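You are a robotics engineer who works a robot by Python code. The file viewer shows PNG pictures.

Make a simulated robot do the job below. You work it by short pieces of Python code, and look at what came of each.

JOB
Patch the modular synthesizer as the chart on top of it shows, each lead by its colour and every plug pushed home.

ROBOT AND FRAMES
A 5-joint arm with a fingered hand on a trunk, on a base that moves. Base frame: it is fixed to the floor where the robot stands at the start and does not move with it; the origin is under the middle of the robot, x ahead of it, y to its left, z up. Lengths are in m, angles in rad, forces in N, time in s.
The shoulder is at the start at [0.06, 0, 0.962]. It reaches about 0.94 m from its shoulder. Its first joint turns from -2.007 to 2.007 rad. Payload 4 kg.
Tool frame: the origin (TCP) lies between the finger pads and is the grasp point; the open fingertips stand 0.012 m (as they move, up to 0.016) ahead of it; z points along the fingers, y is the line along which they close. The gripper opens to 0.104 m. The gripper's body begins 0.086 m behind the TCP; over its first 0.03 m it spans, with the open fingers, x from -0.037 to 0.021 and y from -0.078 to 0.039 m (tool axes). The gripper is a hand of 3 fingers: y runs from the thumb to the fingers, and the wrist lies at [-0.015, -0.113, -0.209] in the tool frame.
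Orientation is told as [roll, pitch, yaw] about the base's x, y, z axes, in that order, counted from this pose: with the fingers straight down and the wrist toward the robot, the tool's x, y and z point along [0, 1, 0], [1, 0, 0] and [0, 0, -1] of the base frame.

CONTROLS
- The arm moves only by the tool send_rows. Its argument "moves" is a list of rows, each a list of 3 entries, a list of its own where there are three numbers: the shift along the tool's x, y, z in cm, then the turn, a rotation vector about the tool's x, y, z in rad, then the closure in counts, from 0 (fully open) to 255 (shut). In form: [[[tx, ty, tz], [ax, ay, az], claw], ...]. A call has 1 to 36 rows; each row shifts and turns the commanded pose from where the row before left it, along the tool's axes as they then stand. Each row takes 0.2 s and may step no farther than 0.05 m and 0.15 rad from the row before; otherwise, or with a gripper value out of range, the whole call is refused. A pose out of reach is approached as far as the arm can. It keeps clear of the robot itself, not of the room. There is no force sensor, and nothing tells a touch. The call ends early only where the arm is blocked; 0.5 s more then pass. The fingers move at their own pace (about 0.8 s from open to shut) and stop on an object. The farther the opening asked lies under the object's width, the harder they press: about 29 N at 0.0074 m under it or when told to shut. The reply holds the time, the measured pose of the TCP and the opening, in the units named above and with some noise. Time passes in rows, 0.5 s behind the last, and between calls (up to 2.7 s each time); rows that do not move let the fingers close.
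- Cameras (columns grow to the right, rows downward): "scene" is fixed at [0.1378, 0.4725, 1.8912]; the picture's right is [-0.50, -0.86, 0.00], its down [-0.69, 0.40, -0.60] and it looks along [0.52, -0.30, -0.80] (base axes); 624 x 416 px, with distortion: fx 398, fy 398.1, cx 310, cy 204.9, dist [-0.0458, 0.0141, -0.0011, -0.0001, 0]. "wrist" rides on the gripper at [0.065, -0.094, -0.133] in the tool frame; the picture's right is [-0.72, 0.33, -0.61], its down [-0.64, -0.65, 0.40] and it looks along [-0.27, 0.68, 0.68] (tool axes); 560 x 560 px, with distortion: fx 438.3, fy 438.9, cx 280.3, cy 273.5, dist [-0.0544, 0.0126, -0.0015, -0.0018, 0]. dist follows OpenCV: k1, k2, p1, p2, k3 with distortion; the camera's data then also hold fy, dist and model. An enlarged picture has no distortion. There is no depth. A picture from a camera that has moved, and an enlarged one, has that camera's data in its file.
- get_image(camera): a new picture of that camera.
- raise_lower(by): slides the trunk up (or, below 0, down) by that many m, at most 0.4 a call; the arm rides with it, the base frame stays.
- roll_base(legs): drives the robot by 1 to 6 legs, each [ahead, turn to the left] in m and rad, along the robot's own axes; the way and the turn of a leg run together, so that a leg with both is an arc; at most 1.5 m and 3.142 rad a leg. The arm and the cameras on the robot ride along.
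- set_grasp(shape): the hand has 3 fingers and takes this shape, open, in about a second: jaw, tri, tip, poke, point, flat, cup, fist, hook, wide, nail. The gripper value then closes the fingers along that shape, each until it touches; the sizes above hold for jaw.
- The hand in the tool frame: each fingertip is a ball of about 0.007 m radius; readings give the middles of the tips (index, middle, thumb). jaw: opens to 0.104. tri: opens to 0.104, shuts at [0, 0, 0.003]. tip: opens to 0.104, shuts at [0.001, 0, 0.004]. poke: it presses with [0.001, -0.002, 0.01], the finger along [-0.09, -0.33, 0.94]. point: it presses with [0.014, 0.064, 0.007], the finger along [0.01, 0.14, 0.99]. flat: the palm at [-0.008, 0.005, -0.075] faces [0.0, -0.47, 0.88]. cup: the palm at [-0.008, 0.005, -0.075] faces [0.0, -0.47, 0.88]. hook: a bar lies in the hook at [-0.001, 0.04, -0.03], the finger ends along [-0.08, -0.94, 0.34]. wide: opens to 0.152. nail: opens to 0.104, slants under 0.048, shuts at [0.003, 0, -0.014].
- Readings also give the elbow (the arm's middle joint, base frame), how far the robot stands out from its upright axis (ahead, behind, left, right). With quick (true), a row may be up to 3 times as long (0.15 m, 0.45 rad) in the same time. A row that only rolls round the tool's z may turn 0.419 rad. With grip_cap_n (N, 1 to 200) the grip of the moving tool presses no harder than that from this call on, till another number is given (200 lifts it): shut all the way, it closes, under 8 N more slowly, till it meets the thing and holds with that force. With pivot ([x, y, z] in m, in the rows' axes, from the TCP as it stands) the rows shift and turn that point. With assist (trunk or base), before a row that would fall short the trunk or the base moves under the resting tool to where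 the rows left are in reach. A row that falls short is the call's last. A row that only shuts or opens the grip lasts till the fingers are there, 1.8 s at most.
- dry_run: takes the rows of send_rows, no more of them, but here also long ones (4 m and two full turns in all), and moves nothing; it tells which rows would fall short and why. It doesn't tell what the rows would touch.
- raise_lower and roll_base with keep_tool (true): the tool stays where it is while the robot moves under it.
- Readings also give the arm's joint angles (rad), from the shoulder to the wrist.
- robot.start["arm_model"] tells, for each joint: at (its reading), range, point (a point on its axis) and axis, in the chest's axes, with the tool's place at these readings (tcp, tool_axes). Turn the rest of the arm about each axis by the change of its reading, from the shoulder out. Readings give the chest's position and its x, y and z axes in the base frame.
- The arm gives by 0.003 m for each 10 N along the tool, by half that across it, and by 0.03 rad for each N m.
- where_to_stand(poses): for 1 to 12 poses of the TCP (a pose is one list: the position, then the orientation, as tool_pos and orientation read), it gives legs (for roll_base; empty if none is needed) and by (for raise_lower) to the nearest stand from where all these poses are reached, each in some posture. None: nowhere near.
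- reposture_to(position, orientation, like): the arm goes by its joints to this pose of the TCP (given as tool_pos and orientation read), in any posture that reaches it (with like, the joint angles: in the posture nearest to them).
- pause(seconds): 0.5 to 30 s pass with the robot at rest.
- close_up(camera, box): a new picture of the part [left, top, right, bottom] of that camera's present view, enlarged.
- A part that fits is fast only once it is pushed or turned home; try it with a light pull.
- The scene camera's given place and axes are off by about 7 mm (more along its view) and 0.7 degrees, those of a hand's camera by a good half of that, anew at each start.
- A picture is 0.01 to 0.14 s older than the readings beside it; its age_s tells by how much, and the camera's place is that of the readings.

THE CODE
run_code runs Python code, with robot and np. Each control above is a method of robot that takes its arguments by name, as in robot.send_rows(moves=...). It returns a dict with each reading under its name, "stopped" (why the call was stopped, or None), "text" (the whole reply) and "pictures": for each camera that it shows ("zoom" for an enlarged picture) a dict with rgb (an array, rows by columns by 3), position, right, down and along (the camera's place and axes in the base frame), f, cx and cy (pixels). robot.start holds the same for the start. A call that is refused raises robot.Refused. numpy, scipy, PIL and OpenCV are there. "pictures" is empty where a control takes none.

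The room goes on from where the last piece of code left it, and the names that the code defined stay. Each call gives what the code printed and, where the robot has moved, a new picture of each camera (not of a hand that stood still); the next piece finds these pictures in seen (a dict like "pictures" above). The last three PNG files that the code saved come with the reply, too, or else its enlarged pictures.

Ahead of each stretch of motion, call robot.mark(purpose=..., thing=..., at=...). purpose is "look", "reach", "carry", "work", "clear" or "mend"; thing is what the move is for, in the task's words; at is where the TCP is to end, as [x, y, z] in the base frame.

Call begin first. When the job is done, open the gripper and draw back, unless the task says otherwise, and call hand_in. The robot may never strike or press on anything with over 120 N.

Request:
begin()

```text
The code runs in /workdir/runs/start0.
t: 0.0
tool_pos: [0.2276, 0.4757, 1.2027]
orientation: [-0.001, 0.001, 1.203]
opening: 0.1038
shape: jaw
fingertips: [[0.0062, 0.0582, 0.0029], [-0.0111, 0.0598, 0.004], [0.0, -0.059, 0.0024]]
joint angles: [-1.201, 0.044, 0.0, 1.311, 0.0, 1.141, 0.0]
elbow: [0.0769, 0.0506, 1.2995]
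trunk travel left (down, up): [-0.475, 0.515]
robot x, y, heading: [-0.0014, -0.0009, -0.0]
stands out: [0.286, 0.286, 0.546, 0.326]
chest position: [-0.0001, 0.0006, 0.9617]
chest axes: [[1.0, 0.0, 0.0], [0.0, 1.0, -0.0002], [0.0, 0.0002, 1.0]]
at 0 s; pictures: scene, wrist
```

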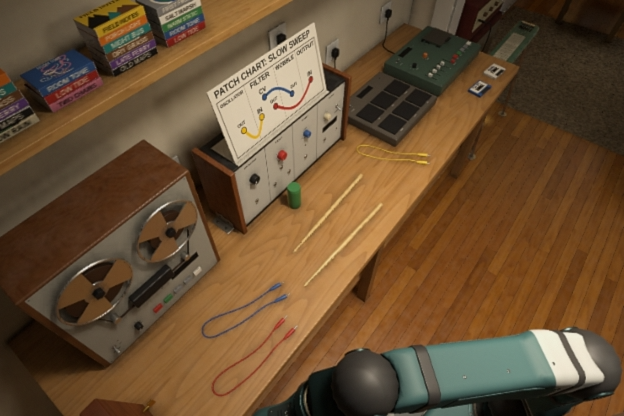

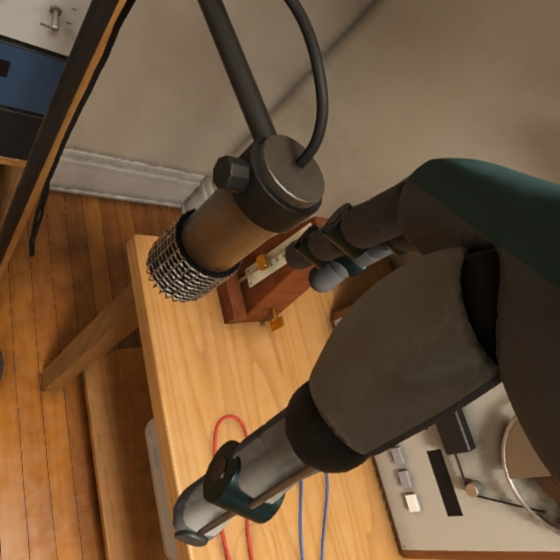

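```python
import json
print({k:(v if k!='pictures' else None) for k,v in robot.start.items()})
from PIL import Image
def save(p,name): Image.fromarray(np.asarray(p['rgb']).astype('uint8')).save(name)
def info(p): return {k:v for k,v in p.items() if k!='rgb'}
for c,p in robot.start['pictures'].items(): print(c,info(p))
z1=robot.close_up(camera='scene',box=[200,15,340,165])['pictures']['zoom']; save(z1,'z1.png'); print(info(z1), z1['rgb'].shape)
z2=robot.close_up(camera='scene',box=[225,80,365,240])['pictures']['zoom']; save(z2,'z2.png'); print(info(z2))
z3=robot.close_up(camera='scene',box=[190,270,320,400])['pictures']['zoom']; save(z3,'z3.png'); print(info(z3))
```

```text
{'stopped': None, 'text': 't: 0.0\ntool_pos: [0.2276, 0.4757, 1.2027]\norientation: [-0.001, 0.001, 1.203]\nopening: 0.1038\nshape: jaw\nfingertips: [[0.0062, 0.0582, 0.0029], [-0.0111, 0.0598, 0.004], [0.0, -0.059, 0.0024]]\njoint angles: [-1.201, 0.044, 0.0, 1.311, 0.0, 1.141, 0.0]\nelbow: [0.0769, 0.0506, 1.2995]\ntrunk travel left (down, up): [-0.475, 0.515]\nrobot x, y, heading: [-0.0014, -0.0009, -0.0]\nstands out: [0.286, 0.286, 0.546, 0.326]\nchest position: [-0.0001, 0.0006, 0.9617]\nchest axes: [[1.0, 0.0, 0.0], [0.0, 1.0, -0.0002], [0.0, 0.0002, 1.0]]', 't': 0.0, 'tool_pos': [0.2276, 0.4757, 1.2027], 'orientation': [-0.001, 0.001, 1.203], 'opening': 0.1038, 'shape': 'jaw', 'fingertips': [[0.0062, 0.0582, 0.0029], [-0.0111, 0.0598, 0.004], [0.0, -0.059, 0.0024]], 'joint angles': [-1.201, 0.044, 0.0, 1.311, 0.0, 1.141, 0.0], 'elbow': [0.0769, 0.0506, 1.2995], 'trunk travel left (down, up)': [-0.475, 0.515], 'robot x, y, heading': [-0.0014, -0.0009, -0.0], 'stands out': [0.286, 0.286, 0.546, 0.326], 'chest position': [-0.0001, 0.0006, 0.9617], 'chest axes': [[1.0, 0.0, 0.0], [0.0, 1.0, -0.0002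], [0.0, 0.0002, 1.0]], 'pictures': None, 'arm_model': {'at': [-1.20079, 0.04398, 0.0, 1.31039, 0.0, 1.14145, 0.0007], 'range': [[-1.95477, 1.95477], [-0.31416, 2.70526], [0.0, 0.0], [0.03491, 2.56563], [0.0, 0.0], [-2.00713, 2.00713], [-3.00197, 3.00197]], 'point': [[0.06, -0.0001, -0.0999], [0.06, -0.0002, 0.0001], [0.0616, 0.004, 0.1018], [0.0789, 0.0485, 0.3375], [0.1161, 0.1443, 0.3984], [0.2012, 0.3639, 0.4502], [0.2164, 0.4032, 0.3943]], 'axis': [[0.0, 0.0002, -1.0], [-0.9324, 0.3615, 0.0001], [0.0, 0.0, 0.0], [-0.9324, 0.3615, 0.0001], [0.0, 0.0, 0.0], [-0.9324, 0.3615, 0.0001], [0.2176, 0.5612, -0.7986]], 'slides': [False, False, False, False, False, False, False], 'tcp': [0.2281, 0.4752, 0.241], 'tool_axes': [[-0.9322, 0.3621, 0.0005], [0.3621, 0.9322, 0.0001], [-0.0004, 0.0003, -1.0]]}}
scene {'position': array([0.1378, 0.4725, 1.8912]), 'right': array([-0.5043, -0.8636,  0.    ]), 'down': array([-0.6915,  0.4038, -0.599 ]), 'along': array([ 0.5173, -0.3021, -0.8007]), 'f': 398.0, 'cx': 310.0, 'cy': 204.9, 'fy': 398.1, 'dist': array([-0.0458,  0.0141, -0.0011, -0.0001,  0.    ]), 'model': 'radial', 'age_s': 0.09}
wrist {'position': array([0.1336, 0.4109, 1.3363]), 'right': array([0.79  , 0.0437, 0.6115]), 'down': array([ 0.3597, -0.8408, -0.4046]), 'along': array([ 0.4964,  0.5396, -0.6799]), 'f': 438.3, 'cx': 280.3, 'cy': 273.5, 'fy': 438.9, 'dist': array([-0.0544,  0.0126, -0.0015, -0.0018,  0.    ]), 'model': 'radial', 'age_s': 0.096}
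{'position': array([0.1378, 0.4725, 1.8912]), 'right': array([-0.5043, -0.8636,  0.    ]), 'down': array([-0.6915,  0.4038, -0.599 ]), 'along': array([ 0.5173, -0.3021, -0.8007]), 'f': 1083.7, 'cx': 422.1, 'cy': 522.6, 'age_s': 0.09} (414, 624, 3)
{'position': array([0.1378, 0.4725, 1.8912]), 'right': array([-0.5043, -0.8636,  0.    ]), 'down': array([-0.6915,  0.4038, -0.599 ]), 'along': array([ 0.5173, -0.3021, -0.8007]), 'f': 1025.0, 'cx': 350.8, 'cy': 323.1, 'age_s': 0.09}
{'position': array([0.1378, 0.4725, 1.8912]), 'right': array([-0.5043, -0.8636,  0.    ]), 'down': array([-0.6915,  0.4038, -0.599 ]), 'along': array([ 0.5173, -0.3021, -0.8007]), 'f': 1238.2, 'cx': 485.6, 'cy': -202.8, 'age_s': 0.09}
at 0 s; pictures: z1.png, z2.png, z3.png
```

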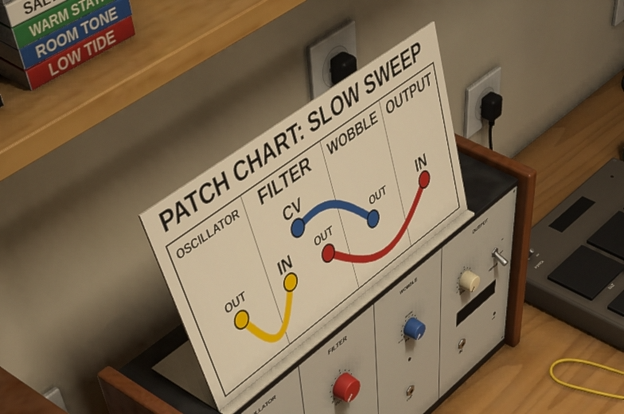

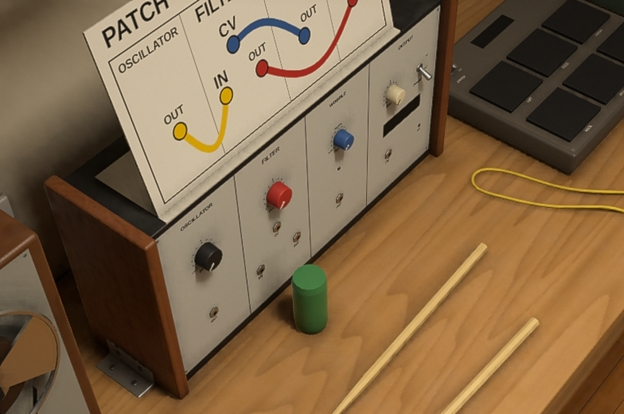

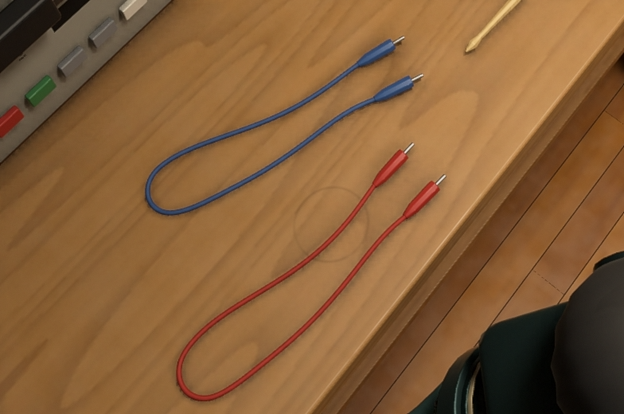

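```python
def zoom(cam,box,name):
    p=robot.close_up(camera=cam,box=box)['pictures']['zoom']; save(p,name); return p
z4=zoom('scene',[235,140,325,230],'z4.png')
z5=zoom('scene',[285,85,355,175],'z5.png')
z6=zoom('scene',[345,125,445,185],'z6.png')
for z in (z4,z5,z6): print(info(z), z['rgb'].shape)
```

```text
{'position': array([0.1378, 0.4725, 1.8912]), 'right': array([-0.5043, -0.8636,  0.    ]), 'down': array([-0.6915,  0.4038, -0.599 ]), 'along': array([ 0.5173, -0.3021, -0.8007]), 'f': 1827.6, 'cx': 450.1, 'cy': 298.4, 'age_s': 0.09} (414, 624, 3)
{'position': array([0.1378, 0.4725, 1.8912]), 'right': array([-0.5043, -0.8636,  0.    ]), 'down': array([-0.6915,  0.4038, -0.599 ]), 'along': array([ 0.5173, -0.3021, -0.8007]), 'f': 1820.8, 'cx': 265.8, 'cy': 550.4, 'age_s': 0.09} (414, 624, 3)
{'position': array([0.1378, 0.4725, 1.8912]), 'right': array([-0.5043, -0.8636,  0.    ]), 'down': array([-0.6915,  0.4038, -0.599 ]), 'along': array([ 0.5173, -0.3021, -0.8007]), 'f': 2461.9, 'cx': -216.8, 'cy': 516.8, 'age_s': 0.09} (414, 624, 3)
at 0 s; pictures: z4.png, z5.png, z6.png
```

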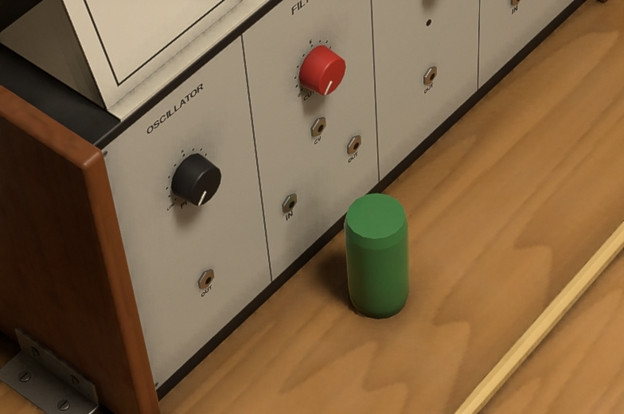

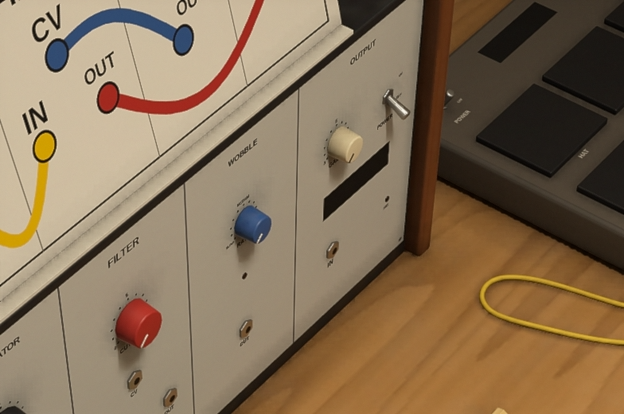

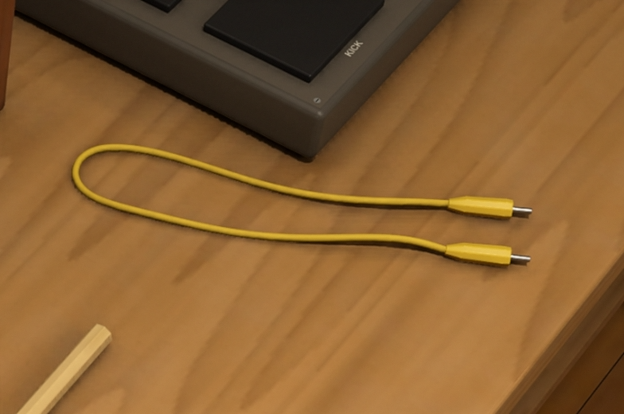

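```python
w1=zoom('wrist',[340,400,560,560],'w1.png')
z7=zoom('scene',[90,250,220,380],'z7.png')
w2=zoom('wrist',[130,200,350,560],'w2.png')
for z in (w1,z7,w2): print(info(z), z['rgb'].shape)
```

```text
{'position': array([0.1336, 0.4109, 1.3363]), 'right': array([0.79  , 0.0437, 0.6115]), 'down': array([ 0.3597, -0.8408, -0.4046]), 'along': array([ 0.4964,  0.5396, -0.6799]), 'f': 1053.3, 'cx': -144.8, 'cy': -162.7, 'age_s': 0.096} (560, 560, 3)
{'position': array([0.1378, 0.4725, 1.8912]), 'right': array([-0.5043, -0.8636,  0.    ]), 'down': array([-0.6915,  0.4038, -0.599 ]), 'along': array([ 0.5173, -0.3021, -0.8007]), 'f': 1231.9, 'cx': 799.4, 'cy': -140.3, 'age_s': 0.09} (414, 624, 3)
{'position': array([0.1336, 0.4109, 1.3363]), 'right': array([0.79  , 0.0437, 0.6115]), 'down': array([ 0.3597, -0.8408, -0.4046]), 'along': array([ 0.4964,  0.5396, -0.6799]), 'f': 666.3, 'cx': 342.4, 'cy': 112.0, 'age_s': 0.096} (560, 560, 3)
at 0 s; pictures: w1.png, z7.png, w2.png
```

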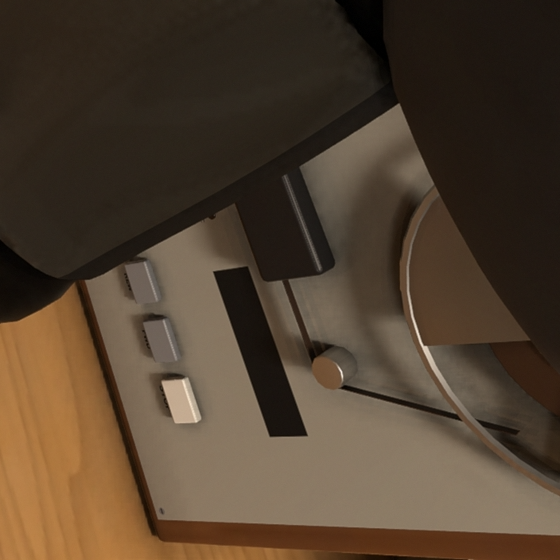

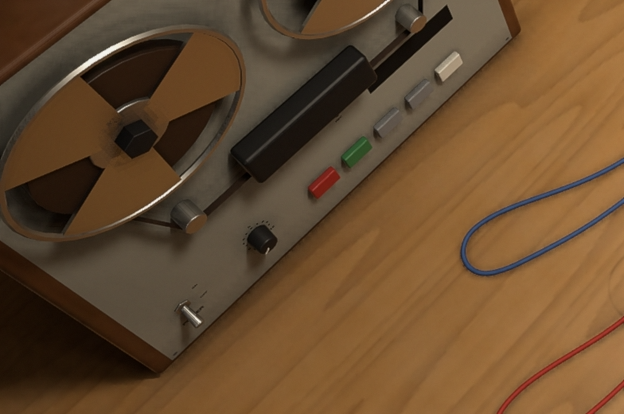

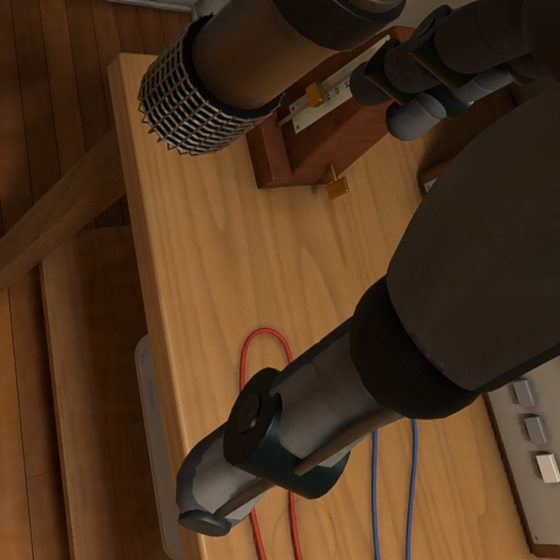

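```python
import cv2
from scipy.spatial.transform import Rotation as Rot
np.set_printoptions(precision=4,suppress=True,linewidth=150)
def camR(p): return np.array([p['right'],p['down'],p['along']]).T
def ray(p,u,v):
    if 'dist' in p:
        K=np.array([[p['f'],0,p['cx']],[0,p.get('fy',p['f']),p['cy']],[0,0,1]])
        x,y=cv2.undistortPoints(np.array([[[u,v]]],float),K,np.array(p['dist'],float))[0,0]
    else: x,y=(u-p['cx'])/p['f'],(v-p['cy'])/p['f']
    d=camR(p)@np.array([x,y,1.]); return np.array(p['position'],float),d/np.linalg.norm(d)
def proj(p,P):
    P=np.atleast_2d(P); q=(P-np.array(p['position']))@camR(p)
    if 'dist' in p:
        K=np.array([[p['f'],0,p['cx']],[0,p.get('fy',p['f']),p['cy']],[0,0,1]])
        return cv2.projectPoints(q.astype(float),np.zeros(3),np.zeros(3),K,np.array(p['dist'],float))[0][:,0].squeeze()
    return np.c_[q[:,0]/q[:,2]*p['f']+p['cx'],q[:,1]/q[:,2]*p['f']+p['cy']].squeeze()
def onz(p,u,v,z):
    o,d=ray(p,u,v); return o+d*(z-o[2])/d[2]
def onplane(p,u,v,P0,n):
    o,d=ray(p,u,v); return o+d*((np.array(P0)-o)@n)/(d@n)
def tri(*rays):
    A=np.zeros((3,3));b=np.zeros(3)
    for o,d in rays:
        M=np.eye(3)-np.outer(d,d);A+=M;b+=M@o
    P=np.linalg.solve(A,b)
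    return P,[round(float(np.linalg.norm(np.cross(P-o,d))),4) for o,d in rays]
print('white btn',tri(ray(w1,183,400),ray(z7,451,68)))
print('gray btn',tri(ray(w1,163,339),ray(z7,420,95)))
print('post',tri(ray(w1,328,371),ray(z7,417,25)))
print('corner',tri(ray(w1,157,539),ray(z7,514,38)))
print('screw',tri(ray(w1,161,511),ray(z7,505,38)))
S=robot.start['pictures']['scene'];W=robot.start['pictures']['wrist']
print('red loop',tri(ray(w2,263,329),ray(z3,187,392)))
print('key',tri(ray(w2,338,188),ray(S,151,403)))
```

```text
white btn (array([0.7554, 0.4823, 0.8662]), [0.0021, 0.0021])
gray btn (array([0.7458, 0.5165, 0.8629]), [0.0021, 0.0021])
post (array([0.7413, 0.4914, 0.9768]), [0.0021, 0.0021])
corner (array([0.7917, 0.4123, 0.806 ]), [0.0069, 0.0069])
screw (array([0.7931, 0.424 , 0.8106]), [0.0031, 0.0031])
red loop (array([0.4466, 0.5707, 0.8007]), [0.0025, 0.0025])
key (array([0.4922, 0.7123, 0.8423]), [0.002, 0.002])
at 0 s; pictures: none, as the robot has not moved
```

```python
ZT=0.80
for n,(p,u,v,dz) in dict(blue1_tip=(z3,404,38,.005),blue1_front=(z3,391,46,.005),blue1_back=(z3,358,65,.005),blue2_tip=(z3,423,76,.005),blue2_front=(z3,411,82,.005),blue2_back=(z3,375,99,.005),blue_loop=(z3,150,202,.002),
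  red1_tip=(z3,413,144,.005),red1_front=(z3,404,154,.005),red1_back=(z3,375,185,.005),red2_tip=(z3,445,176,.005),red2_front=(z3,436,185,.005),red2_back=(z3,406,216,.005),red_loop=(z3,187,392,.002),
  y1_tip=(z6,532,212,.005),y1_front=(z6,513,209,.005),y1_back=(z6,448,204,.005),y2_tip=(z6,530,261,.005),y2_front=(z6,511,257,.005),y2_back=(z6,445,250,.005),y_loop=(z6,75,170,.002),
  panel_bl=(z4,160,398,0),panel_b2=(z4,380,190,0),panel_b3=(z4,580,5,0),panel_br=(z5,405,252,0),cheek_r=(z5,428,254,0),cheek_l=(z2,186,397,0),green_bot=(z4,379,296,0),
  stickA1=(S,361,175,.007),stickA2=(S,294,251,.007),stickB1=(S,381,205,.007),stickB2=(S,306,285,.007),edge1=(S,243,415,0),edge2=(S,431,180,0),edge3=(S,519,68,0),pad=(z6,310,160,0),tape1=(z7,514,38,0),tape2=(z7,160,374,0)).items():
    print(n,onz(p,u,v,ZT+dz))
```

```text
blue1_tip [0.6305 0.2751 0.805 ]
blue1_front [0.6294 0.2897 0.805 ]
blue1_back [0.6279 0.3256 0.805 ]
blue2_tip [0.5872 0.278  0.805 ]
blue2_front [0.5876 0.2906 0.805 ]
blue2_back [0.5896 0.3273 0.805 ]
blue_loop [0.6055 0.5424 0.802 ]
red1_tip [0.5339 0.3173 0.805 ]
red1_front [0.5298 0.3287 0.805 ]
red1_back [0.5178 0.3643 0.805 ]
red2_tip [0.4936 0.3066 0.805 ]
red2_front [0.4905 0.3175 0.805 ]
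red2_back [0.4797 0.3534 0.805 ]
red_loop [0.4447 0.5727 0.802 ]
y1_tip [ 0.8099 -0.4466  0.805 ]
y1_front [ 0.8176 -0.4383  0.805 ]
y1_back [ 0.8408 -0.4069  0.805 ]
y2_tip [ 0.7794 -0.4189  0.805 ]
y2_front [ 0.7876 -0.4112  0.805 ]
y2_back [ 0.812  -0.3808  0.805 ]
y_loop [ 0.9816 -0.229   0.802 ]
panel_bl [0.8706 0.2852 0.8   ]
panel_b2 [0.9616 0.0548 0.8   ]
panel_b3 [ 1.0554 -0.1909  0.8   ]
panel_br [ 1.0574 -0.2021  0.8   ]
cheek_r [ 1.0455 -0.2177  0.8   ]
cheek_l [0.8471 0.2991 0.8   ]
green_bot [0.8715 0.1055 0.8   ]
stickA1 [ 0.8617 -0.1634  0.807 ]
stickA2 [0.7078 0.1977 0.807 ]
stickB1 [ 0.7159 -0.1452  0.807 ]
stickB2 [0.5883 0.2231 0.807 ]
edge1 [0.3644 0.5325 0.8   ]
edge2 [ 0.7193 -0.3727  0.8   ]
edge3 [ 1.0405 -1.1941  0.8   ]
pad [ 0.9168 -0.3612  0.8   ]
tape1 [0.7945 0.4189 0.8   ]
tape2 [0.647  0.7993 0.8   ]
at 0 s; pictures: none, as the robot has not moved
```

```python
A=onz(z4,160,398,ZT);B=onz(z5,405,252,ZT)
lv=(A-B)/np.linalg.norm(A-B); nv=np.array([lv[1],-lv[0],0]); print(lv,nv,np.arctan2(nv[1],nv[0]))
RD=np.array([nv,lv,[0,0,1]]).T; OD=A.copy(); 
def D(P): return (np.array(P)-OD)@RD
def Bs(q): return OD+RD@np.array(q,float)
for n,(p,u,v) in dict(osc_out=(z4,207,279),f_in=(z4,290,202),f_cv=(z4,319,127),f_out=(z4,355,145),w_out=(z4,431,76),w_out2=(z5,247,328),o_in=(z5,333,249),
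   l1_top=(z4,242,37),l1_bot=(z4,271,280),l2_top=(z5,185,183),l3_top=(z5,298,90),l3_bot=(z5,293,341),knobO=(z4,190,172),knobF=(z4,317,66),knobW=(z5,247,220),knobOut=(z5,340,143),sw=(z5,388,97),chart_bl=(z4,108,110)).items():
    P=onplane(p,u,v,OD,nv);print(n,P,D(P))
for n,(p,u,v,dz) in dict(blue1_tip=(z3,404,38,.005),blue1_back=(z3,358,65,.005),blue2_tip=(z3,423,76,.005),blue2_back=(z3,375,99,.005),blue_loop=(z3,150,202,.002),
  red1_tip=(z3,413,144,.005),red1_back=(z3,375,185,.005),red2_tip=(z3,445,176,.005),red2_back=(z3,406,216,.005),red_loop=(z3,187,392,.002),
  y1_tip=(z6,532,212,.005),y1_back=(z6,448,204,.005),y2_tip=(z6,530,261,.005),y2_back=(z6,445,250,.005),y_loop=(z6,75,170,.002),
  cheek_r=(z5,428,254,0),cheek_l=(z2,186,397,0),green_bot=(z4,379,296,0),
  stickA1=(S,361,175,.007),stickA2=(S,294,251,.007),stickB1=(S,381,205,.007),stickB2=(S,306,285,.007),edge1=(S,243,415,0),edge2=(S,431,180,0),edge3=(S,519,68,0),pad=(z6,310,160,0),tape1=(z7,514,38,0),tape2=(z7,160,374,0)).items():
    print(n,D(onz(p,u,v,ZT+dz)))
print('robot',D([0,0,0]),'scene cam',D(S['position']))
G=onz(z4,379,296,ZT)
for h in (.06,.07,.08,.09,.1): print(h,proj(z4,G+[0,0,h]))
a=zoom('scene',[265,275,295,305],'a.png');b=zoom('scene',[270,312,302,344],'b.png');c=zoom('scene',[262,155,302,210],'c.png')
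```

```text
[-0.3579  0.9338  0.    ] [0.9338 0.3579 0.    ] 0.3660400389023329
osc_out [0.8925 0.2282 0.8781] [-0.     -0.061   0.0781]
f_in [0.9237 0.1469 0.8804] [-0.     -0.1482  0.0804]
f_cv [0.9365 0.1134 0.9295] [-0.     -0.1841  0.1295]
f_out [0.9494 0.0799 0.8788] [-0.     -0.22    0.0788]
w_out [ 0.9812 -0.0032  0.8795] [-0.     -0.3089  0.0795]
w_out2 [ 0.9813 -0.0035  0.8801] [-0.     -0.3092  0.0801]
o_in [ 1.0199 -0.1041  0.882 ] [-0.    -0.417  0.082]
l1_top [0.9144 0.171  1.0668] [ 0.     -0.1224  0.2668]
l1_bot [0.9137 0.1729 0.8164] [-0.     -0.1203  0.0164]
l2_top [0.9588 0.0552 1.0694] [-0.     -0.2464  0.2694]
l3_top [ 1.0023 -0.0583  1.0697] [-0.     -0.3679  0.2697]
l3_bot [ 1.002  -0.0576  0.8179] [-0.     -0.3671  0.0179]
knobO [0.893  0.2269 0.9909] [-0.     -0.0625  0.1909]
knobF [0.9376 0.1105 0.9885] [-0.     -0.1871  0.1885]
knobW [ 0.9818 -0.0048  0.9898] [-0.     -0.3106  0.1898]
knobOut [ 1.0211 -0.1073  0.9873] [-0.     -0.4204  0.1873]
sw [ 1.0425 -0.1631  0.9922] [-0.     -0.4801  0.1922]
chart_bl [0.8741 0.2762 1.0946] [-0.     -0.0097  0.2946]
blue1_tip [-0.2278  0.0765  0.005 ]
blue1_back [-0.2122  0.1246  0.005 ]
blue2_tip [-0.2672  0.0947  0.005 ]
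blue2_back [-0.2473  0.1399  0.005 ]
blue_loop [-0.1555  0.3351  0.002 ]
red1_tip [-0.3029  0.1505  0.005 ]
red1_back [-0.3012  0.2001  0.005 ]
red2_tip [-0.3444  0.1549  0.005 ]
red2_back [-0.3406  0.2036  0.005 ]
red_loop [-0.2948  0.4209  0.002 ]
y1_tip [-0.3187 -0.6616  0.005 ]
y1_back [-0.2756 -0.6356  0.005 ]
y2_tip [-0.3372 -0.6248  0.005 ]
y2_back [-0.2932 -0.6009  0.005 ]
y_loop [-0.0804 -0.5199  0.002 ]
cheek_r [-0.0167 -0.5322  0.    ]
cheek_l [-0.0171  0.0213  0.    ]
green_bot [-0.0635 -0.1681  0.    ]
stickA1 [-0.1689 -0.4157  0.007 ]
stickA2 [-0.1834 -0.0234  0.007 ]
stickB1 [-0.2986 -0.3465  0.007 ]
stickB2 [-0.2859  0.0431  0.007 ]
edge1 [-0.3842  0.4121  0.    ]
edge2 [-0.3768 -0.5602  0.    ]
edge3 [-0.3708 -1.4421  0.    ]
pad [-0.1883 -0.6201  0.    ]
tape1 [-0.0232  0.1521  0.    ]
tape2 [-0.0248  0.5601  0.    ]
robot [-0.9151  0.0453 -0.8   ] scene cam [-0.6173  0.4372  1.0912]
0.06 [376.4306 245.8489]
0.07 [375.9796 237.1582]
0.08 [375.5231 228.3604]
0.09 [375.061  219.4536]
0.1 [374.5931 210.4357]
at 0 s; pictures: a.png, b.png, c.png
```

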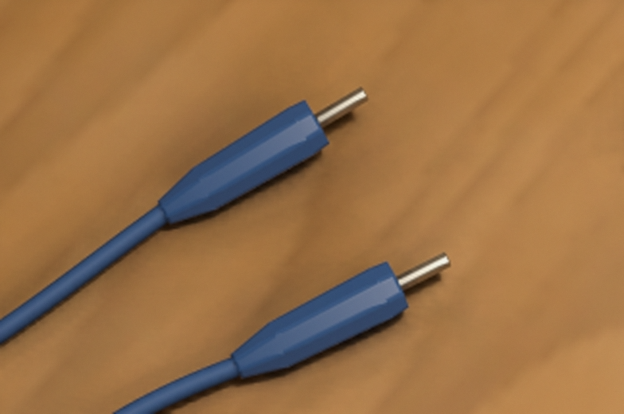

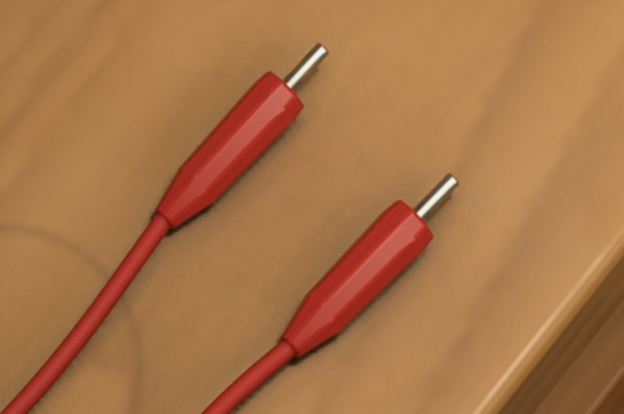

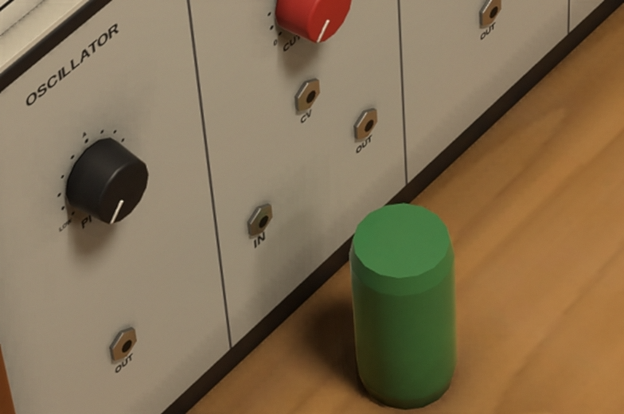

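```python
from scipy.optimize import least_squares
from scipy.interpolate import CubicSpline, PchipInterpolator
AM=robot.start['arm_model']
JI=[0,1,3,5,6]
AT=np.array(AM['at'])[JI]; PT=np.array(AM['point'])[JI]; AX=np.array(AM['axis'])[JI]; AX/=np.linalg.norm(AX,axis=1)[:,None]
RNG=np.array(AM['range'])[JI]
def orth(R):
    U,_,Vt=np.linalg.svd(R); return U@Vt
TCP0=np.array(AM['tcp']); RT0=orth(np.array(AM['tool_axes']).T)
R00=np.array([[0,1,0],[1,0,0],[0,0,-1.]]).T
def o2R(o): return Rot.from_euler('xyz',o).as_matrix()@R00
def R2o(R): return Rot.from_matrix(R@R00.T).as_euler('xyz')
def chest(r): return np.array(r['chest position'],float),orth(np.array(r['chest axes']).T)
def fk(q,C,full=False):
    R=np.eye(3);t=np.zeros(3);pts=[];axs=[]
    for i in range(5):
        pts.append(R@PT[i]+t);axs.append(R@AX[i])
        Ri=Rot.from_rotvec(AX[i]*(q[i]-AT[i])).as_matrix()
        t=R@(PT[i]-Ri@PT[i])+t; R=R@Ri
    P=C[0]+C[1]@(R@TCP0+t); RR=C[1]@R@RT0
    if full: return P,RR,[C[0]+C[1]@p for p in pts],[C[1]@a for a in axs]
    return P,RR
def qof(r): return np.array(r['joint angles'])[JI]
last=robot.start
C=chest(last); print(fk(qof(last),C)); print(o2R(last['orientation']))
def ik_pg(P,g,q7,C,q0):
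    # position + total pitch g=q2+q4+q6 + roll
    f=lambda x: fk([x[0],x[1],x[2],g-x[1]-x[2],q7],C)[0]-P
    s=least_squares(f,q0[:3],xtol=1e-10,ftol=1e-12)
    x=s.x; return np.array([x[0],x[1],x[2],g-x[1]-x[2],q7]),np.linalg.norm(s.fun)
def ik_axis(P,a_tool,a_world,C,q0,pt=np.zeros(3)):
    # tool point pt at P, tool vector a_tool along a_world
    def f(q):
        p,R=fk(q,C); return np.r_[p+R@pt-P,0.2*(R@a_tool-a_world)]
    s=least_squares(f,q0,xtol=1e-10,ftol=1e-12); return s.x,np.linalg.norm(s.fun)
def inrange(q): return bool(np.all(q>=RNG[:,0]) and np.all(q<=RNG[:,1]))
def mkC(u,v,hd,z):
    p=Bs([u,v,0]);p[2]=z; return p,Rot.from_euler('z',hd+np.arctan2(nv[1],nv[0])).as_matrix()
r_t=RT0.T@AX[4]; print('roll axis in tool',r_t)
for z in (a,b): print(info(z))
for n,(p,pts) in dict(b1=(a,[(365,94),(317,122),(162,213),(304,101),(328,143)]),b2=(a,[(449,260),(399,285),(235,366),(388,263),(409,306)]),r1=(b,[(324,47),(288,88),(162,222),(270,72),(304,106)]),r2=(b,[(455,178),(418,217),(289,349),(400,201),(433,236)])).items():
    Q=[D(onz(p,u,v,ZT+.006)) for u,v in pts]; d=Q[0]-Q[2]
    print(n,Q[1],'pin',np.linalg.norm(Q[0]-Q[1]),'body',np.linalg.norm(Q[1]-Q[2]),'w',np.linalg.norm(Q[3]-Q[4]),'az',np.degrees(np.arctan2(d[1],d[0])))
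for d in (.25,.3,.35,.4): 
    o,dd=ray(W,200,255); o2,d2=ray(W,285,175); print(d,D(o+dd*d),D(o2+d2*d))
print(D(last['tool_pos']))
```

```text
(array([0.2279, 0.4759, 1.2024]), array([[-0.9324,  0.3614, -0.0001],
       [ 0.3614,  0.9324, -0.0002],
       [-0.    , -0.0002, -1.    ]]))
[[-0.9331  0.3596  0.0006]
 [ 0.3596  0.9331 -0.0013]
 [-0.001  -0.001  -1.    ]]
roll axis in tool [-0.      0.6018  0.7986]
{'position': array([0.1378, 0.4725, 1.8912]), 'right': array([-0.5043, -0.8636,  0.    ]), 'down': array([-0.6915,  0.4038, -0.599 ]), 'along': array([ 0.5173, -0.3021, -0.8007]), 'f': 5436.9, 'cx': 723.5, 'cy': -959.7, 'age_s': 0.09}
{'position': array([0.1378, 0.4725, 1.8912]), 'right': array([-0.5043, -0.8636,  0.    ]), 'down': array([-0.6915,  0.4038, -0.599 ]), 'along': array([ 0.5173, -0.3021, -0.8007]), 'f': 5068.8, 'cx': 619.6, 'cy': -1370.0, 'age_s': 0.09}
b1 [-0.2238  0.0877  0.006 ] pin 0.012125443694352943 body 0.0386725013662081 w 0.011406497659036285 az -107.99296373601003
b2 [-0.2623  0.1052  0.006 ] pin 0.011916458753622147 body 0.038504096952577775 w 0.010884691959069126 az -112.96141627572526
r1 [-0.303   0.1621  0.006 ] pin 0.012022253958521125 body 0.03963643572827597 w 0.010939085788935021 az -91.9956234808012
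r2 [-0.3438  0.1661  0.006 ] pin 0.011635819189682898 body 0.03913679224196871 w 0.010610959549162266 az -94.34619650618
0.25 [-0.5162  0.4816  0.3459] [-0.483   0.5102  0.3943]
0.3 [-0.4908  0.5017  0.3078] [-0.4509  0.536   0.3659]
0.35 [-0.4654  0.5219  0.2697] [-0.4189  0.5618  0.3375]
0.4 [-0.44    0.542   0.2316] [-0.3868  0.5876  0.309 ]
[-0.5323  0.408   0.4027]
at 0 s; pictures: none, as the robot has not moved
```

```python
YD=np.arctan2(nv[1],nv[0])
def dirv(az,el=0): 
    return RD@np.array([np.cos(az)*np.cos(el),np.sin(az)*np.cos(el),np.sin(el)])
def ptool(th,kind): return np.array([(1 if kind=='B' else -1)*np.cos(th),0,np.sin(th)])
def Rgrasp(paz,th,kind):
    p=dirv(paz); z=p*np.sin(th)-np.array([0,0,1.])*np.cos(th)
    y=dirv(paz+(np.pi/2 if kind=='A' else -np.pi/2)); return np.array([np.cross(y,z),y,z]).T
def ik_level(P,th,kind,C,rev=False,pt=np.zeros(3)):
    # closing axis level, hand tilted by th; the heading follows from the arm's plane
    off=np.arctan2(.6018,.7986*np.sin(th))*(1 if kind=='A' else -1)
    d=D(P)-D(C[0]+C[1]@np.array([.06,0,0])); psi=np.arctan2(d[1],d[0])
    paz0=psi-off+(np.pi if rev else 0)
    hd=np.arctan2(C[1][1,0],C[1][0,0])-YD
    best=None
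    for q70 in (-2.2,2.2,-1,1):
        def f(x):
            p,R=fk(x[:5],C); return np.r_[p+R@pt-P,0.2*Rot.from_matrix(R.T@Rgrasp(x[5],th,kind)).as_rotvec()]
        s=least_squares(f,[-(psi-hd),.9,.8,1.9 if rev else .2,q70,paz0],bounds=([-3,-.4,.0,-2.6,-3.14,paz0-.5],[3,2.8,2.6,2.6,3.14,paz0+.5]))
        if best is None or s.cost<best.cost: best=s
        if s.cost<1e-12: break
    return best.x[:5],best.x[5],np.linalg.norm(best.fun)
def wp(q,C,claw): return np.r_[fk(q,C)[0],q[1]+q[2]+q[3],q[4],claw]
def ease(n):
    a=min(4,max(1,n//3)); w=np.ones(n)
    for i in range(a): w[i]=w[-1-i]=np.sin((i+.7)/(a+.7)*np.pi/2)
    return np.cumsum(w)/w.sum()
def traj(wps,C,q0,vmax=.04,wmax=.125,n=None):
    wps=np.array(wps,float)
    seg=np.maximum(np.linalg.norm(np.diff(wps[:,:3],axis=0),axis=1)/vmax,np.linalg.norm(np.diff(wps[:,3:5],axis=0),axis=1)/wmax)+1e-3
    s=np.r_[0,np.cumsum(seg)]; sp=PchipInterpolator(s,wps) if len(wps)>2 else (lambda t: wps[0]+(wps[1]-wps[0])*t/s[-1])
    ss=np.linspace(0,s[-1],60); qs=[];q=q0
    for t in ss:
        w=sp(t); q,e=ik_pg(w[:3],w[3],w[4],C,q); qs.append(q)
    ps=[fk(q,C) for q in qs]
    c=np.r_[0,np.cumsum([max(np.linalg.norm(b[0]-a[0])/vmax,Rot.from_matrix(a[1].T@b[1]).magnitude()/wmax,1e-6) for a,b in zip(ps,ps[1:])])]
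    if n is None:
        n=max(1,int(np.ceil(c[-1])))
        while np.diff(np.r_[0,ease(n)]).max()*c[-1]>1.0: n+=1
    out=[];q=q0
    for e_ in ease(n):
        w=sp(np.interp(e_*c[-1],c,ss)); q,e=ik_pg(w[:3],w[3],w[4],C,q)
        if e>1e-4 or not inrange(q): print('WARN',e,q)
        out.append((*fk(q,C),w[5],q))
    return out
def rows_of(tr,P,R):
    rows=[]
    for t in tr:
        rows.append([[float(x) for x in 100*(R.T@(t[0]-P))],[float(x) for x in Rot.from_matrix(R.T@t[1]).as_rotvec()],int(round(t[2]))]); P,R=t[0],t[1]
    return rows
def show(tr,C,step=3):
    for t in tr[::-1][::step][::-1]:
        P,R,pts,_=fk(t[3],C,True); print('tcp',D(P),'wrist',D(pts[3]),'cam',D(P+R@np.array([.065,-.094,-.133])),'q',t[3].round(2),int(t[2]))
def claw_for(w): return 255*(1-w/.104)
C=chest(last); q0=qof(last)
cg=zoom('scene',[278,176,310,214],'cg.png'); print(info(cg))
G=onz(z4,379,294,ZT)
qg,paz,e=ik_level(G+[0,0,.06],np.radians(45),'B',C); print(qg,np.degrees(paz),e)
Pg,Rg=fk(qg,C)
qp,paz,e=ik_level(Pg-Rg[:,2]*.10+[0,0,.03],np.radians(45),'B',C); print(qp,np.degrees(paz),e)
w0=wp(q0,C,0); w2_=wp(qp,C,claw_for(.08)); w1_=w0+(w2_-w0)*np.array([.3,.45,.1,.3,.25,.3]); 
tr=traj([w0,w1_,w2_],C,q0); print(len(tr)); show(tr,C)
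cmdP,cmdR=fk(q0,C)
print(robot.dry_run(moves=rows_of(tr,cmdP,cmdR))['text'])
r=robot.get_image(camera='wrist'); print(r['text'], info(r['pictures']['wrist']))
```

```text
{'position': array([0.1378, 0.4725, 1.8912]), 'right': array([-0.5043, -0.8636,  0.    ]), 'down': array([-0.6915,  0.4038, -0.599 ]), 'along': array([ 0.5173, -0.3021, -0.8007]), 'f': 4335.0, 'cx': 486.1, 'cy': 314.2, 'age_s': 0.09}
[-0.0808  0.9449  1.1132  0.1127  1.029 ] 30.480563898061202 3.739724967308887e-11
[-0.0139  0.6644  1.3188  0.1876  1.029 ] 26.64651901814291 1.8703649149210402e-10
24
tcp [-0.5137  0.3513  0.4008] wrist [-0.5912  0.2605  0.6072] cam [-0.6271  0.3375  0.5338] q [-1.09 -0.06  1.44  1.1   0.05] 3
tcp [-0.474   0.2463  0.3909] wrist [-0.5783  0.1694  0.5912] cam [-0.5869  0.2593  0.5244] q [-0.84 -0.2   1.62  1.01  0.15] 10
tcp [-0.4229  0.1489  0.3752] wrist [-0.5528  0.0943  0.5676] cam [-0.5285  0.1874  0.5098] q [-0.59 -0.22  1.7   0.9   0.28] 19
tcp [-0.3624  0.0557  0.347 ] wrist [-0.5129  0.0263  0.5296] cam [-0.4574  0.1122  0.4831] q [-0.37 -0.14  1.74  0.74  0.43] 27
tcp [-0.2987 -0.0304  0.305 ] wrist [-0.4644 -0.0372  0.4764] cam [-0.3852  0.035   0.4428] q [-0.21  0.02  1.72  0.55  0.59] 36
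tcp [-0.2315 -0.1077  0.2526] wrist [-0.4092 -0.0965  0.4114] cam [-0.314  -0.0402  0.3919] q [-0.1   0.24  1.64  0.37  0.76] 45
tcp [-0.1618 -0.1742  0.1939] wrist [-0.3495 -0.1496  0.3389] cam [-0.2449 -0.1092  0.334 ] q [-0.04  0.5   1.46  0.23  0.93] 54
tcp [-0.1233 -0.2054  0.1607] wrist [-0.3159 -0.1752  0.298 ] cam [-0.2084 -0.143   0.3007] q [-0.01  0.66  1.32  0.19  1.03] 58
every row is in reach
fingertips at the last pose, as now bent (base frame): [[0.876, 0.014, 0.963], [0.869, 0.005, 0.95], [0.787, 0.09, 0.959]]
taken {'position': array([0.1336, 0.4109, 1.3363]), 'right': array([0.79  , 0.0437, 0.6115]), 'down': array([ 0.3597, -0.8408, -0.4046]), 'along': array([ 0.4964,  0.5396, -0.6799]), 'f': 438.3, 'cx': 280.3, 'cy': 273.5, 'fy': 438.9, 'dist': array([-0.0544,  0.0126, -0.0015, -0.0018,  0.    ]), 'model': 'radial', 'age_s': 0.096}
at 0 s; pictures: scene, wrist, cg.png
```

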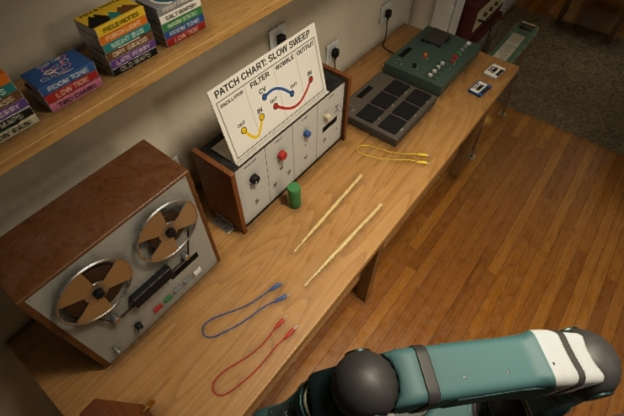

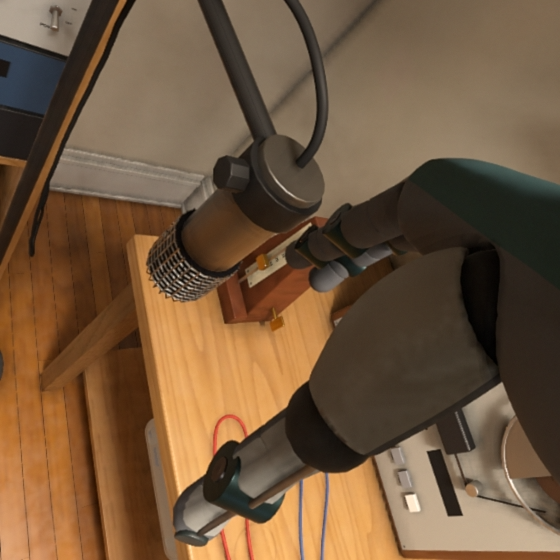

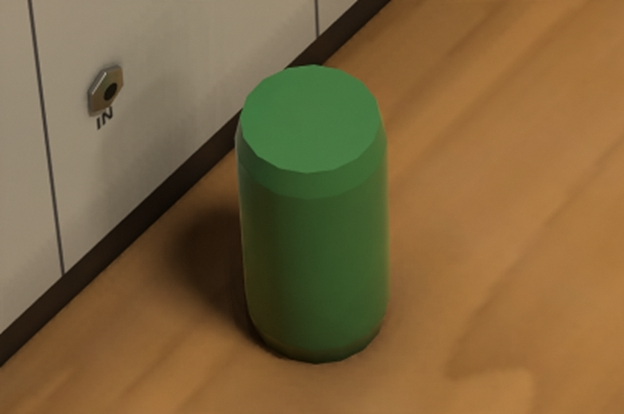

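```python
REF={}
for n,bx in dict(osc=[245,190,265,208],fin=[263,175,283,193],fcv=[270,158,298,180],wout=[296,148,316,166],oin=[315,130,335,148],sticks=[285,165,390,295]).items():
    REF[n]=robot.close_up(camera='scene',box=bx)['pictures']['zoom']; save(REF[n],'ref_'+n+'.png')
def meas(r): return np.array(r['tool_pos'],float),o2R(r['orientation'])
def send(tr,**kw):
    global cmdP,cmdR,last,cmdq
    r=robot.send_rows(moves=rows_of(tr,cmdP,cmdR),**kw)
    cmdP,cmdR=tr[-1][0],tr[-1][1]; cmdq=tr[-1][3]; last=r
    P,R=meas(r); print('stopped',r['stopped'],'t',r['t'],'tcp',D(P),'err mm',(1000*RD.T@(P-cmdP)).round(1),'rot',Rot.from_matrix(cmdR.T@R).as_rotvec().round(3),'open',r['opening'])
    return r
robot.mark(purpose='reach',thing='green cylinder in front of the filter jacks',at=[float(x) for x in Pg])
r=send(tr); print(r['text'])
```

```text
stopped None t 5.5 tcp [-0.1224 -0.2058  0.1609] err mm [ 0.9 -0.3  0.2] rot [-0.    -0.     0.002] open 0.0804
t: 5.5
tool_pos: [0.83, 0.0493, 0.9609]
orientation: [0.785, 0.001, -0.741]
opening: 0.0804
shape: jaw
fingertips: [[0.0067, 0.0474, 0.0036], [-0.0103, 0.0469, 0.0036], [0.0004, -0.0475, 0.0036]]
joint angles: [-0.014, 0.667, 0.0, 1.312, 0.0, 0.192, 1.028]
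elbow: [0.301, 0.004, 1.2055]
joints allow a turn about the tool's z of: [0.0, 0.0]
trunk travel left (down, up): [-0.475, 0.515]
robot x, y, heading: [-0.0014, -0.0009, -0.0]
stands out: [0.881, 0.286, 0.326, 0.326]
chest position: [-0.0001, 0.0005, 0.9617]
chest axes: [[1.0, 0.0, 0.0], [0.0, 1.0, -0.0001], [0.0, 0.0001, 1.0]]
at 5 s; pictures: scene, wrist, ref_wout.png, ref_oin.png, ref_sticks.png
```

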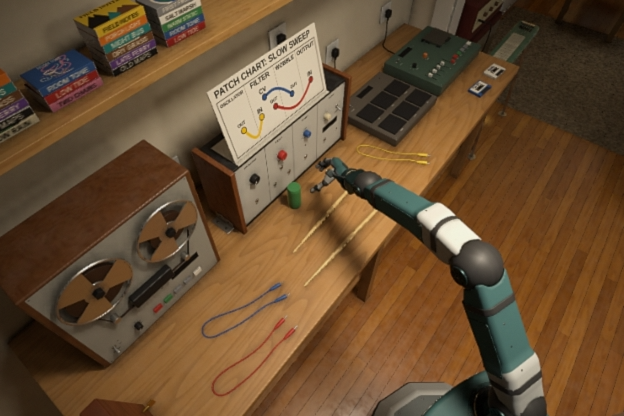

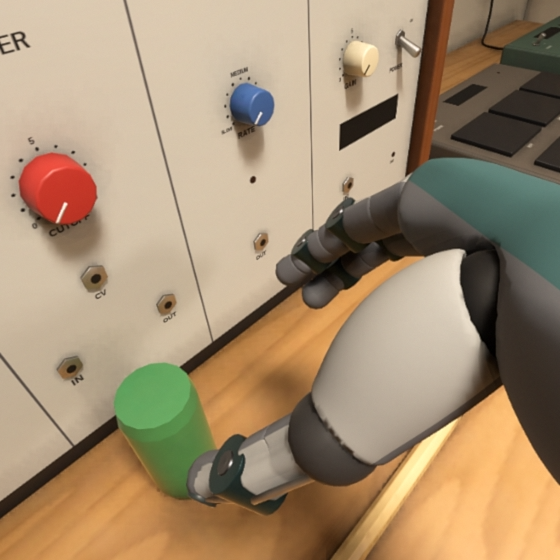

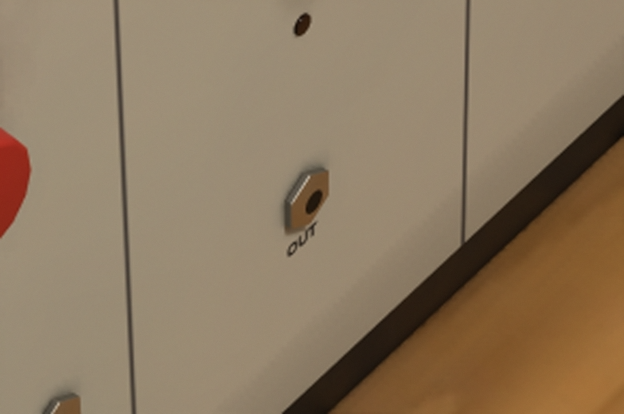

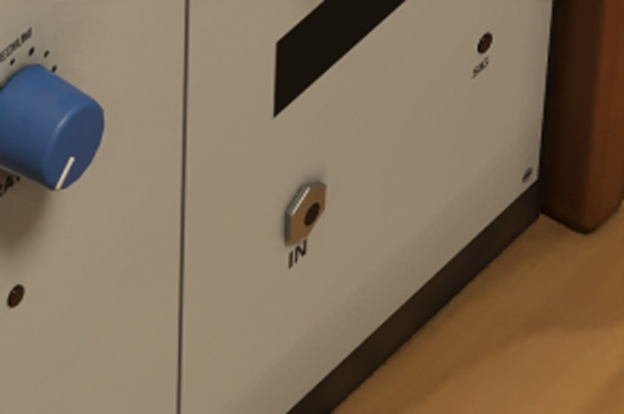

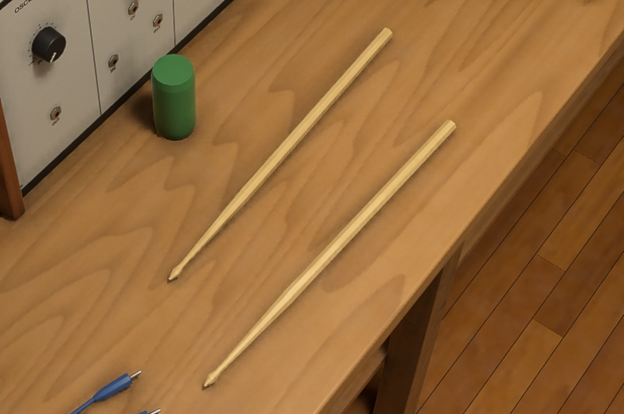

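```python
V1={}
for n,bx in dict(f=[45,250,195,400],w=[215,155,365,305],g=[100,350,260,510]).items():
    V1[n]=zoom('wrist',bx,'v1'+n+'.png'); print(info(V1[n]))
V1full=seen['wrist']; R1=last
H1=robot.close_up(camera='scene',box=[300,145,390,205])['pictures']['zoom']
```

```text
{'position': array([0.7282, 0.0761, 1.1006]), 'right': array([-0.3952, -0.9158, -0.0722]), 'down': array([-0.5969,  0.3157, -0.7376]), 'along': array([ 0.6983, -0.2484, -0.6713]), 'f': 1595.5, 'cx': 870.8, 'cy': 88.2, 'age_s': 0.079}
{'position': array([0.7282, 0.0761, 1.1006]), 'right': array([-0.3952, -0.9158, -0.0722]), 'down': array([-0.5969,  0.3157, -0.7376]), 'along': array([ 0.6983, -0.2484, -0.6713]), 'f': 1629.0, 'cx': 243.1, 'cy': 442.2, 'age_s': 0.079}
{'position': array([0.7282, 0.0761, 1.1006]), 'right': array([-0.3952, -0.9158, -0.0722]), 'down': array([-0.5969,  0.3157, -0.7376]), 'along': array([ 0.6983, -0.2484, -0.6713]), 'f': 1482.0, 'cx': 625.8, 'cy': -258.9, 'age_s': 0.079}
at 5 s; pictures: v1f.png, v1w.png, v1g.png
```

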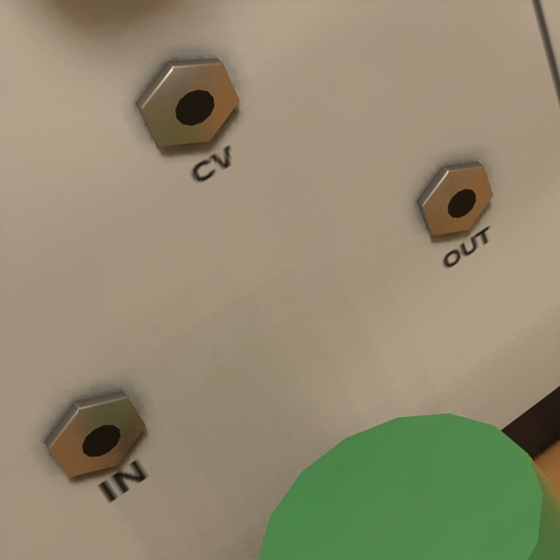

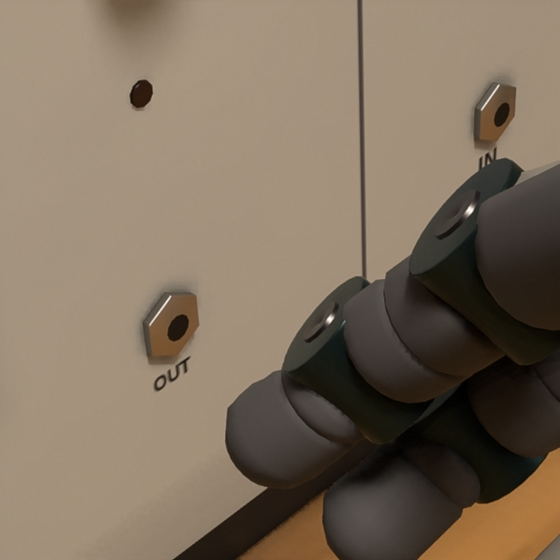

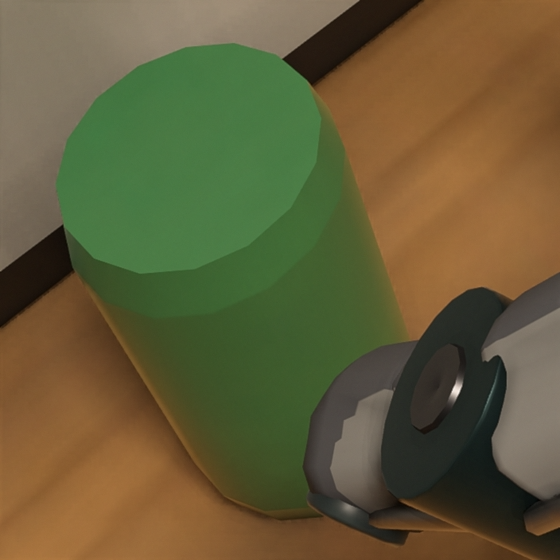

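```python
save(H1,'H1.png'); print(info(H1))
P,R=meas(last)
print(proj(H1,[P+R@np.array(t) for t in last['fingertips']]),proj(H1,P+R@np.array([.065,-.094,-.133])),proj(H1,P+R@np.array([-.015,-.113,-.209])))
j=zoom('wrist',[50,335,110,395],'j.png'); print(info(j))
```

```text
{'position': array([0.1378, 0.4725, 1.8912]), 'right': array([-0.5043, -0.8636,  0.    ]), 'down': array([-0.6915,  0.4038, -0.599 ]), 'along': array([ 0.5173, -0.3021, -0.8007]), 'f': 2741.5, 'cx': 70.0, 'cy': 413.2, 'age_s': 0.073}
[[112.0117 125.6794]
 [136.9845 148.3096]
 [ 78.2294 289.7622]] [182.9065 167.8549] [460.4874 255.587 ]
{'position': array([0.7282, 0.0761, 1.1006]), 'right': array([-0.3952, -0.9158, -0.0722]), 'down': array([-0.5969,  0.3157, -0.7376]), 'along': array([ 0.6983, -0.2484, -0.6713]), 'f': 3931.1, 'cx': 2098.1, 'cy': -552.9, 'age_s': 0.079}
at 5 s; pictures: H1.png, j.png
```

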